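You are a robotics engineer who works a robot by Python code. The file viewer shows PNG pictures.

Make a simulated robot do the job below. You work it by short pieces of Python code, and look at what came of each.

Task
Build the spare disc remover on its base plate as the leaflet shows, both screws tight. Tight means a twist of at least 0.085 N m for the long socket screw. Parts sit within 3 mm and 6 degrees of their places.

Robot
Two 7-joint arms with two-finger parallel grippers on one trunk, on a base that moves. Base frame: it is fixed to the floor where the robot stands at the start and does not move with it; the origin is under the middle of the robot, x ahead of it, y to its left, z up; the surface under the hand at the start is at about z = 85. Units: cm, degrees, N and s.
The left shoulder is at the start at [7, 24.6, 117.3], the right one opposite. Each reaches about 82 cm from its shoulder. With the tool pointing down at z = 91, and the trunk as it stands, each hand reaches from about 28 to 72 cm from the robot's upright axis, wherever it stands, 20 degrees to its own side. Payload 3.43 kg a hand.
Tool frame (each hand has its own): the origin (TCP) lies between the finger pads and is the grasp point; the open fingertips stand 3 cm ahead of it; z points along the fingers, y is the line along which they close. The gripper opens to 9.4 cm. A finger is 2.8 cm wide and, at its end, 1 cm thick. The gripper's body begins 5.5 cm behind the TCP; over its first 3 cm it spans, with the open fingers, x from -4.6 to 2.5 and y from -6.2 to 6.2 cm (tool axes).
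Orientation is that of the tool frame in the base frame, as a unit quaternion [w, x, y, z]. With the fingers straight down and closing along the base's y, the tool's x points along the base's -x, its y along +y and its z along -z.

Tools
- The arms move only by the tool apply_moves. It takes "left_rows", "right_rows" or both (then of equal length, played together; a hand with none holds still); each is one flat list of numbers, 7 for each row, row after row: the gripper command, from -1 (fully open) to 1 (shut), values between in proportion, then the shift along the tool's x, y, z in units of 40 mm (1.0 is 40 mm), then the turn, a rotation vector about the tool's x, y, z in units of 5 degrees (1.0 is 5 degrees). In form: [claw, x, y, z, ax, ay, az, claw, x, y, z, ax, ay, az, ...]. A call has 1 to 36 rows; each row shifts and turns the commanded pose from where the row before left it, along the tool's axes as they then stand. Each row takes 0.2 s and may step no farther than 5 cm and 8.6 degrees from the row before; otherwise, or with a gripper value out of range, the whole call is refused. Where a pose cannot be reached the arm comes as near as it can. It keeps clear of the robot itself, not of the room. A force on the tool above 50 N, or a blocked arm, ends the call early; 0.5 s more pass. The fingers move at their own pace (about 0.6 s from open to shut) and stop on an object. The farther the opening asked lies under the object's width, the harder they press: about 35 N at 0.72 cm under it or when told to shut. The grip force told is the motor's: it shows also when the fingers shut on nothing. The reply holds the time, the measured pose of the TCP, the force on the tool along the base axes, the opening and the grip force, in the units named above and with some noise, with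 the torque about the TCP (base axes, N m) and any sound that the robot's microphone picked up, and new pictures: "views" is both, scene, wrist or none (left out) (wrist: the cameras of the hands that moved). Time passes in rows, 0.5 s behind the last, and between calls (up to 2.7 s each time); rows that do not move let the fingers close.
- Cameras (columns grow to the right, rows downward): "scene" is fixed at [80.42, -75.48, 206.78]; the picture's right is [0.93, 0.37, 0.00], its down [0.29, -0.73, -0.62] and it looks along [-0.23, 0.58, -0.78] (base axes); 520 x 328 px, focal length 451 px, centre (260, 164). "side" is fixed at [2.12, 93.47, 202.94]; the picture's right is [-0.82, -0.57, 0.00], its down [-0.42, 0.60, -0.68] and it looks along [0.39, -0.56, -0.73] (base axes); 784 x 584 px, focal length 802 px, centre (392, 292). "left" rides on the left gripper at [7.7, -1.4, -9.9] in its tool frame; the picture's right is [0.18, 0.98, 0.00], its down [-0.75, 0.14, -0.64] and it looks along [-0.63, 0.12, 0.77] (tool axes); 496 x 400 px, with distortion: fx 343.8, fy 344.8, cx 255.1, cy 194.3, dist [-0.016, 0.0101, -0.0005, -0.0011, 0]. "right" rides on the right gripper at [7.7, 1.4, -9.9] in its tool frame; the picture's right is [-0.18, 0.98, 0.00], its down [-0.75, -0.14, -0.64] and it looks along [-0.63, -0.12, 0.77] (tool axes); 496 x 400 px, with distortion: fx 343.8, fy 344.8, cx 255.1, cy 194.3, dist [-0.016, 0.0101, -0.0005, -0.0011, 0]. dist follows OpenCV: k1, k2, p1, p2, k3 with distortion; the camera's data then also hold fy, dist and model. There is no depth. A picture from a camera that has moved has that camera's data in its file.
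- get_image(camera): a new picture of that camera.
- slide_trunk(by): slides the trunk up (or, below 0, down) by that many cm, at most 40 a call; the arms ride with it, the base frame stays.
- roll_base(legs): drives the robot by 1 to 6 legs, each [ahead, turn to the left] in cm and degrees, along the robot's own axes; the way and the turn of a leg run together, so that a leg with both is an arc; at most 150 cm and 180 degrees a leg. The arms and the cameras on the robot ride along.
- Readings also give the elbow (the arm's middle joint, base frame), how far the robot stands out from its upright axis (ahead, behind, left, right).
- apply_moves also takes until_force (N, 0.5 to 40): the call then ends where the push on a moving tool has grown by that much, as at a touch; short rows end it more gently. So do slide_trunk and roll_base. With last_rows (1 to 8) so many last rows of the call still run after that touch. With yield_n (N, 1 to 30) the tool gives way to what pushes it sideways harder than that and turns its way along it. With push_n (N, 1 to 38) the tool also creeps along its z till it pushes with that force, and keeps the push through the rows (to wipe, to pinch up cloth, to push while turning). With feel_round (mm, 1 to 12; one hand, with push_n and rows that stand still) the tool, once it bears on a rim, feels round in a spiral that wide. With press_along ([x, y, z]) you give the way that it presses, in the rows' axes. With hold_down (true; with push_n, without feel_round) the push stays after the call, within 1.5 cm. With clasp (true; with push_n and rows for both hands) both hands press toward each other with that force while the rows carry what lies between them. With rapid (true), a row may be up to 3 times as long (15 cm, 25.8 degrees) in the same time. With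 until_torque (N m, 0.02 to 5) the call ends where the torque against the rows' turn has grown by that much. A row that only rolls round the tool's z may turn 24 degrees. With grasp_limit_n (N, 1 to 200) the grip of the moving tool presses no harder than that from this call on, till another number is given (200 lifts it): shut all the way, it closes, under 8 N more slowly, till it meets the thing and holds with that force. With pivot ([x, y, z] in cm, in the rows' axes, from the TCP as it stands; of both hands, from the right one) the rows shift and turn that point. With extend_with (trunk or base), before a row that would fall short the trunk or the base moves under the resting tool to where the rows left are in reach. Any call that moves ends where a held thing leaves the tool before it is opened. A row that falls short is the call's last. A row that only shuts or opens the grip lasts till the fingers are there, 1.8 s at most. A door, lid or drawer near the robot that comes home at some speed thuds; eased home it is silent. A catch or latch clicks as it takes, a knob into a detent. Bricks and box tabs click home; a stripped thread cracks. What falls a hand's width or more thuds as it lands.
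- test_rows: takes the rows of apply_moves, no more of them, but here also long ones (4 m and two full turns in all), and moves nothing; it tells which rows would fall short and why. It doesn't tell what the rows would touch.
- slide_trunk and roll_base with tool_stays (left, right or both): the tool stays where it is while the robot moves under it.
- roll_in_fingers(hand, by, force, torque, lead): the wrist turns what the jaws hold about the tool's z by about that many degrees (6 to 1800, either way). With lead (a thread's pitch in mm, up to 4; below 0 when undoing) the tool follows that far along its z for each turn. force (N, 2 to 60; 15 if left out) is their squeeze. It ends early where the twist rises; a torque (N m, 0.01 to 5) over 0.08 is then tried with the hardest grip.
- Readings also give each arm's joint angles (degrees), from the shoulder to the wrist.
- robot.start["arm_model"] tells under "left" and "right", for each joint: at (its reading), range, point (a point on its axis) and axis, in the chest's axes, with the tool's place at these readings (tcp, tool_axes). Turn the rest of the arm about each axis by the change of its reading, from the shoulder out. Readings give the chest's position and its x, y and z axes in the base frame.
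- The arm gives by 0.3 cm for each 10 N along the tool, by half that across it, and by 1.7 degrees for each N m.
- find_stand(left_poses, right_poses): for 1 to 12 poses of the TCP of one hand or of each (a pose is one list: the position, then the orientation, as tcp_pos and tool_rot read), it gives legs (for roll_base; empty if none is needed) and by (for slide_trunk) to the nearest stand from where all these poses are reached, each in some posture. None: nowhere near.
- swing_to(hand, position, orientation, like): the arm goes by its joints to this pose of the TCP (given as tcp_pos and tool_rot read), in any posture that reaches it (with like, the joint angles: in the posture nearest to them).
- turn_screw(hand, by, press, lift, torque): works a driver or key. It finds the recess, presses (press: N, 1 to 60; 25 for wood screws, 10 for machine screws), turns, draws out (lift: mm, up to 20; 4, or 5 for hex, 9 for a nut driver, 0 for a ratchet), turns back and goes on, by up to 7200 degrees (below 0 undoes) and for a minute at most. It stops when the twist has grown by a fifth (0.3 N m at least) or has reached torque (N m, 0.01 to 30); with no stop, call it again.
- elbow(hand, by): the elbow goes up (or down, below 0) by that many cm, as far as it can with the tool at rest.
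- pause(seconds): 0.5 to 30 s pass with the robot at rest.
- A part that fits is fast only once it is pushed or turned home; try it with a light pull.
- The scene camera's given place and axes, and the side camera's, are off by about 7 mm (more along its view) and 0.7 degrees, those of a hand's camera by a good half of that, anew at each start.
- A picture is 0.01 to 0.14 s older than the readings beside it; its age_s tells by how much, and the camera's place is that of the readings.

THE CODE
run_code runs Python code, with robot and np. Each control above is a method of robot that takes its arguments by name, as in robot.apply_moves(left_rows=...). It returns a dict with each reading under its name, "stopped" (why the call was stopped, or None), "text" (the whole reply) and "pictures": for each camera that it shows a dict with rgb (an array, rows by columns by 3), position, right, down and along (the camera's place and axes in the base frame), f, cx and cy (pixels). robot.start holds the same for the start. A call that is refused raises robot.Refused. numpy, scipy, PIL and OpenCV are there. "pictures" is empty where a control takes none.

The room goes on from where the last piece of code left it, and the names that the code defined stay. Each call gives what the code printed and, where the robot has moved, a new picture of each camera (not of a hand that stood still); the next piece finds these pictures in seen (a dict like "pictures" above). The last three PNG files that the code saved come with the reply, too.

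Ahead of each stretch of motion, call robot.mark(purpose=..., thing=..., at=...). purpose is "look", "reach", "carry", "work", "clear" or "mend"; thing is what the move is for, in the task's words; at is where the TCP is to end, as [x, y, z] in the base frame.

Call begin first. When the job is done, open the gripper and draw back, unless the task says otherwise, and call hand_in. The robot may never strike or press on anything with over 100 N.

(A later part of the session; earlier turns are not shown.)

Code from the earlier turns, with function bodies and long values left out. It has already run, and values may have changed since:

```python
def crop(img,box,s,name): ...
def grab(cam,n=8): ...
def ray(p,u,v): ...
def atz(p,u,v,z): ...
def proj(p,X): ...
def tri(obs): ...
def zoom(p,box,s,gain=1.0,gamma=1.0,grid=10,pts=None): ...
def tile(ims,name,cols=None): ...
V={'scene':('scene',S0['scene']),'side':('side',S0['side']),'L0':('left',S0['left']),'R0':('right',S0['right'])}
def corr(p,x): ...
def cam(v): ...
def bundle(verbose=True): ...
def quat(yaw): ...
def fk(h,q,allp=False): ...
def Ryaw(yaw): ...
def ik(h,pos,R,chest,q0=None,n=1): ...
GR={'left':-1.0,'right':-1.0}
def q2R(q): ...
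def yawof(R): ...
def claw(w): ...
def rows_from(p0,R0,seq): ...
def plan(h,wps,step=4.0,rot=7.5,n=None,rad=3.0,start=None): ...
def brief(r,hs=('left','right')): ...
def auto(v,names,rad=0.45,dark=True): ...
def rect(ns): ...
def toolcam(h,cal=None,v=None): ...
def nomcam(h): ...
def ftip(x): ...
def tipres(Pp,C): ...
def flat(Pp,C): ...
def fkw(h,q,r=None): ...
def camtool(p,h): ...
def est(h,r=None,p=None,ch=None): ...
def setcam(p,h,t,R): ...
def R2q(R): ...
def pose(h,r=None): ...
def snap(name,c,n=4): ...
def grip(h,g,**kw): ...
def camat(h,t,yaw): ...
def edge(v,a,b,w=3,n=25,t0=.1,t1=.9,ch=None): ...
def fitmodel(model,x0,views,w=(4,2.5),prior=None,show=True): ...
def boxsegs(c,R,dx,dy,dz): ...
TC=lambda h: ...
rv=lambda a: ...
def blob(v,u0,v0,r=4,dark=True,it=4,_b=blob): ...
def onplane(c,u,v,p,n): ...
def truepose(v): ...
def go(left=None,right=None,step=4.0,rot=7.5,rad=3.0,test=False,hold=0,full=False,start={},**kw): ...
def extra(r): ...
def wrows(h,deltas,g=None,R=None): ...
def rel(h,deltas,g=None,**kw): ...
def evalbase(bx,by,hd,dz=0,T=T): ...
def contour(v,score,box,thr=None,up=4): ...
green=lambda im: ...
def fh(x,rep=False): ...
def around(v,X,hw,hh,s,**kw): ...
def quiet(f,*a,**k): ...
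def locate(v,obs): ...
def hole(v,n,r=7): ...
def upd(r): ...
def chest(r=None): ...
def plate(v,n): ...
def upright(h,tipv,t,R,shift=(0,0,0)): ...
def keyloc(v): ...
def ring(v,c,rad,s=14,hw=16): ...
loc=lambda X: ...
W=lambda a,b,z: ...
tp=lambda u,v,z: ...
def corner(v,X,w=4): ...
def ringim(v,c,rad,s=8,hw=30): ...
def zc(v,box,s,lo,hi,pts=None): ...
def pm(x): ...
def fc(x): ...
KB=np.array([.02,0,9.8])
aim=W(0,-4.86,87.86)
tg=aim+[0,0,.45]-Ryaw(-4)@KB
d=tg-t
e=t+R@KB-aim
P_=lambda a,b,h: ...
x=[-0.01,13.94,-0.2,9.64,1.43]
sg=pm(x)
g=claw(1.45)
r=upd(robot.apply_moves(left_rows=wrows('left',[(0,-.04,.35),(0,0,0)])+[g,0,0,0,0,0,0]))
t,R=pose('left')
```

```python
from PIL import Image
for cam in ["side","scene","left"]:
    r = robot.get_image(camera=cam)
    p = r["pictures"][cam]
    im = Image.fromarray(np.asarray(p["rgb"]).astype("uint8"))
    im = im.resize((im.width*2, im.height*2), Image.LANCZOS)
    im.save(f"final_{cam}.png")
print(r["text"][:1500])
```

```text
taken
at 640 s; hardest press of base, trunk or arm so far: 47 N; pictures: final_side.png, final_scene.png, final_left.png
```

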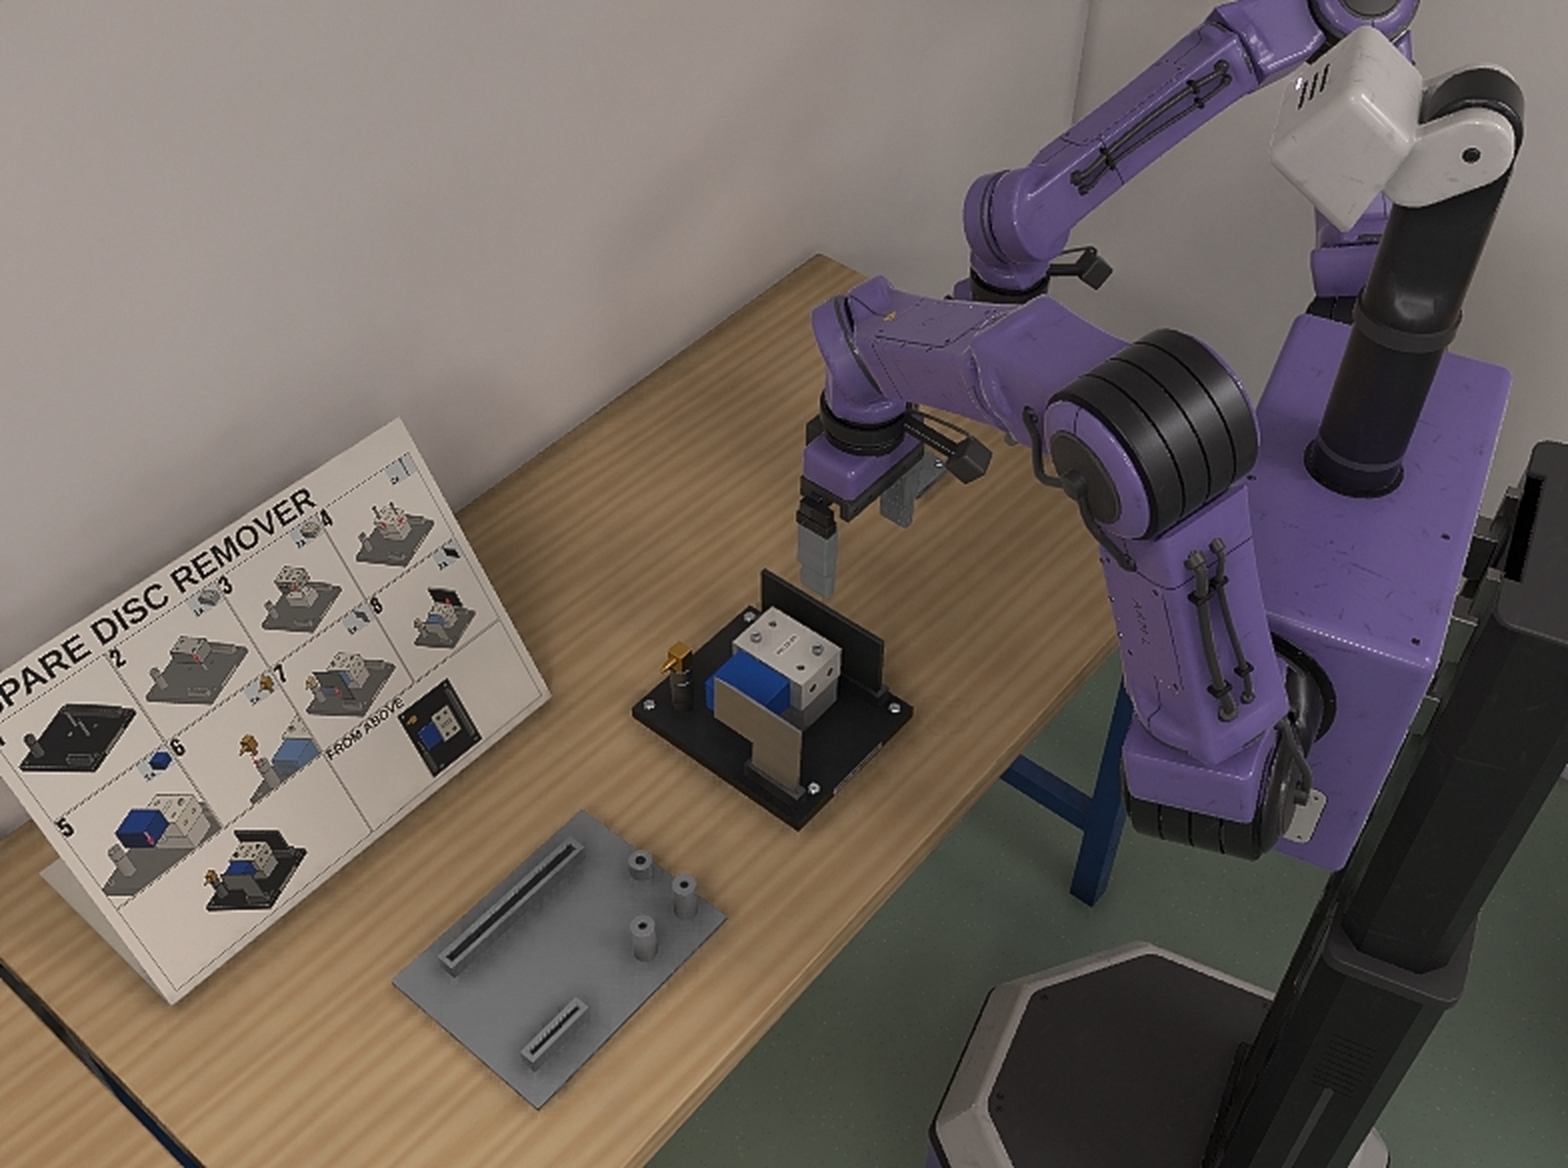

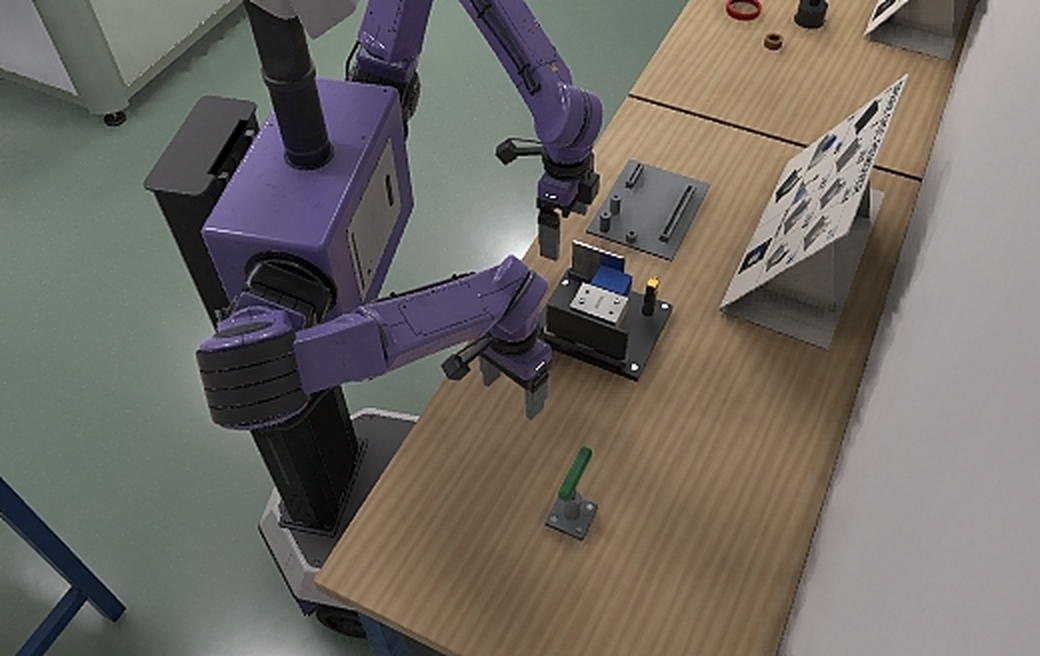

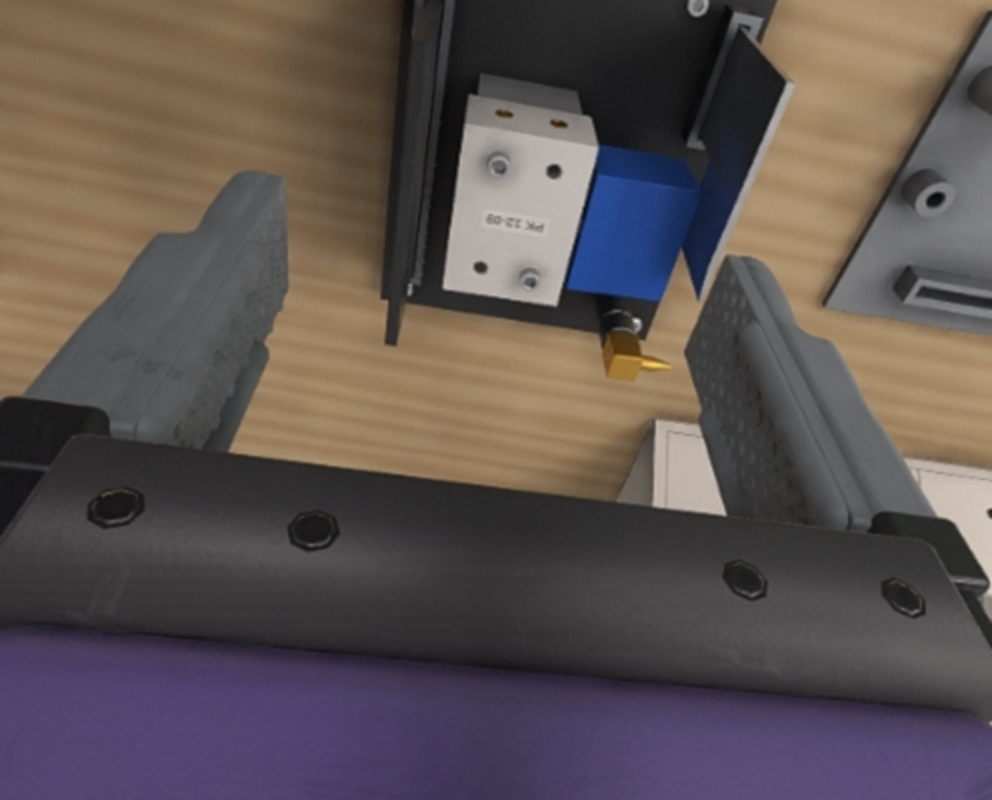

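Request:
hand_in()

```text
Handed in.
```

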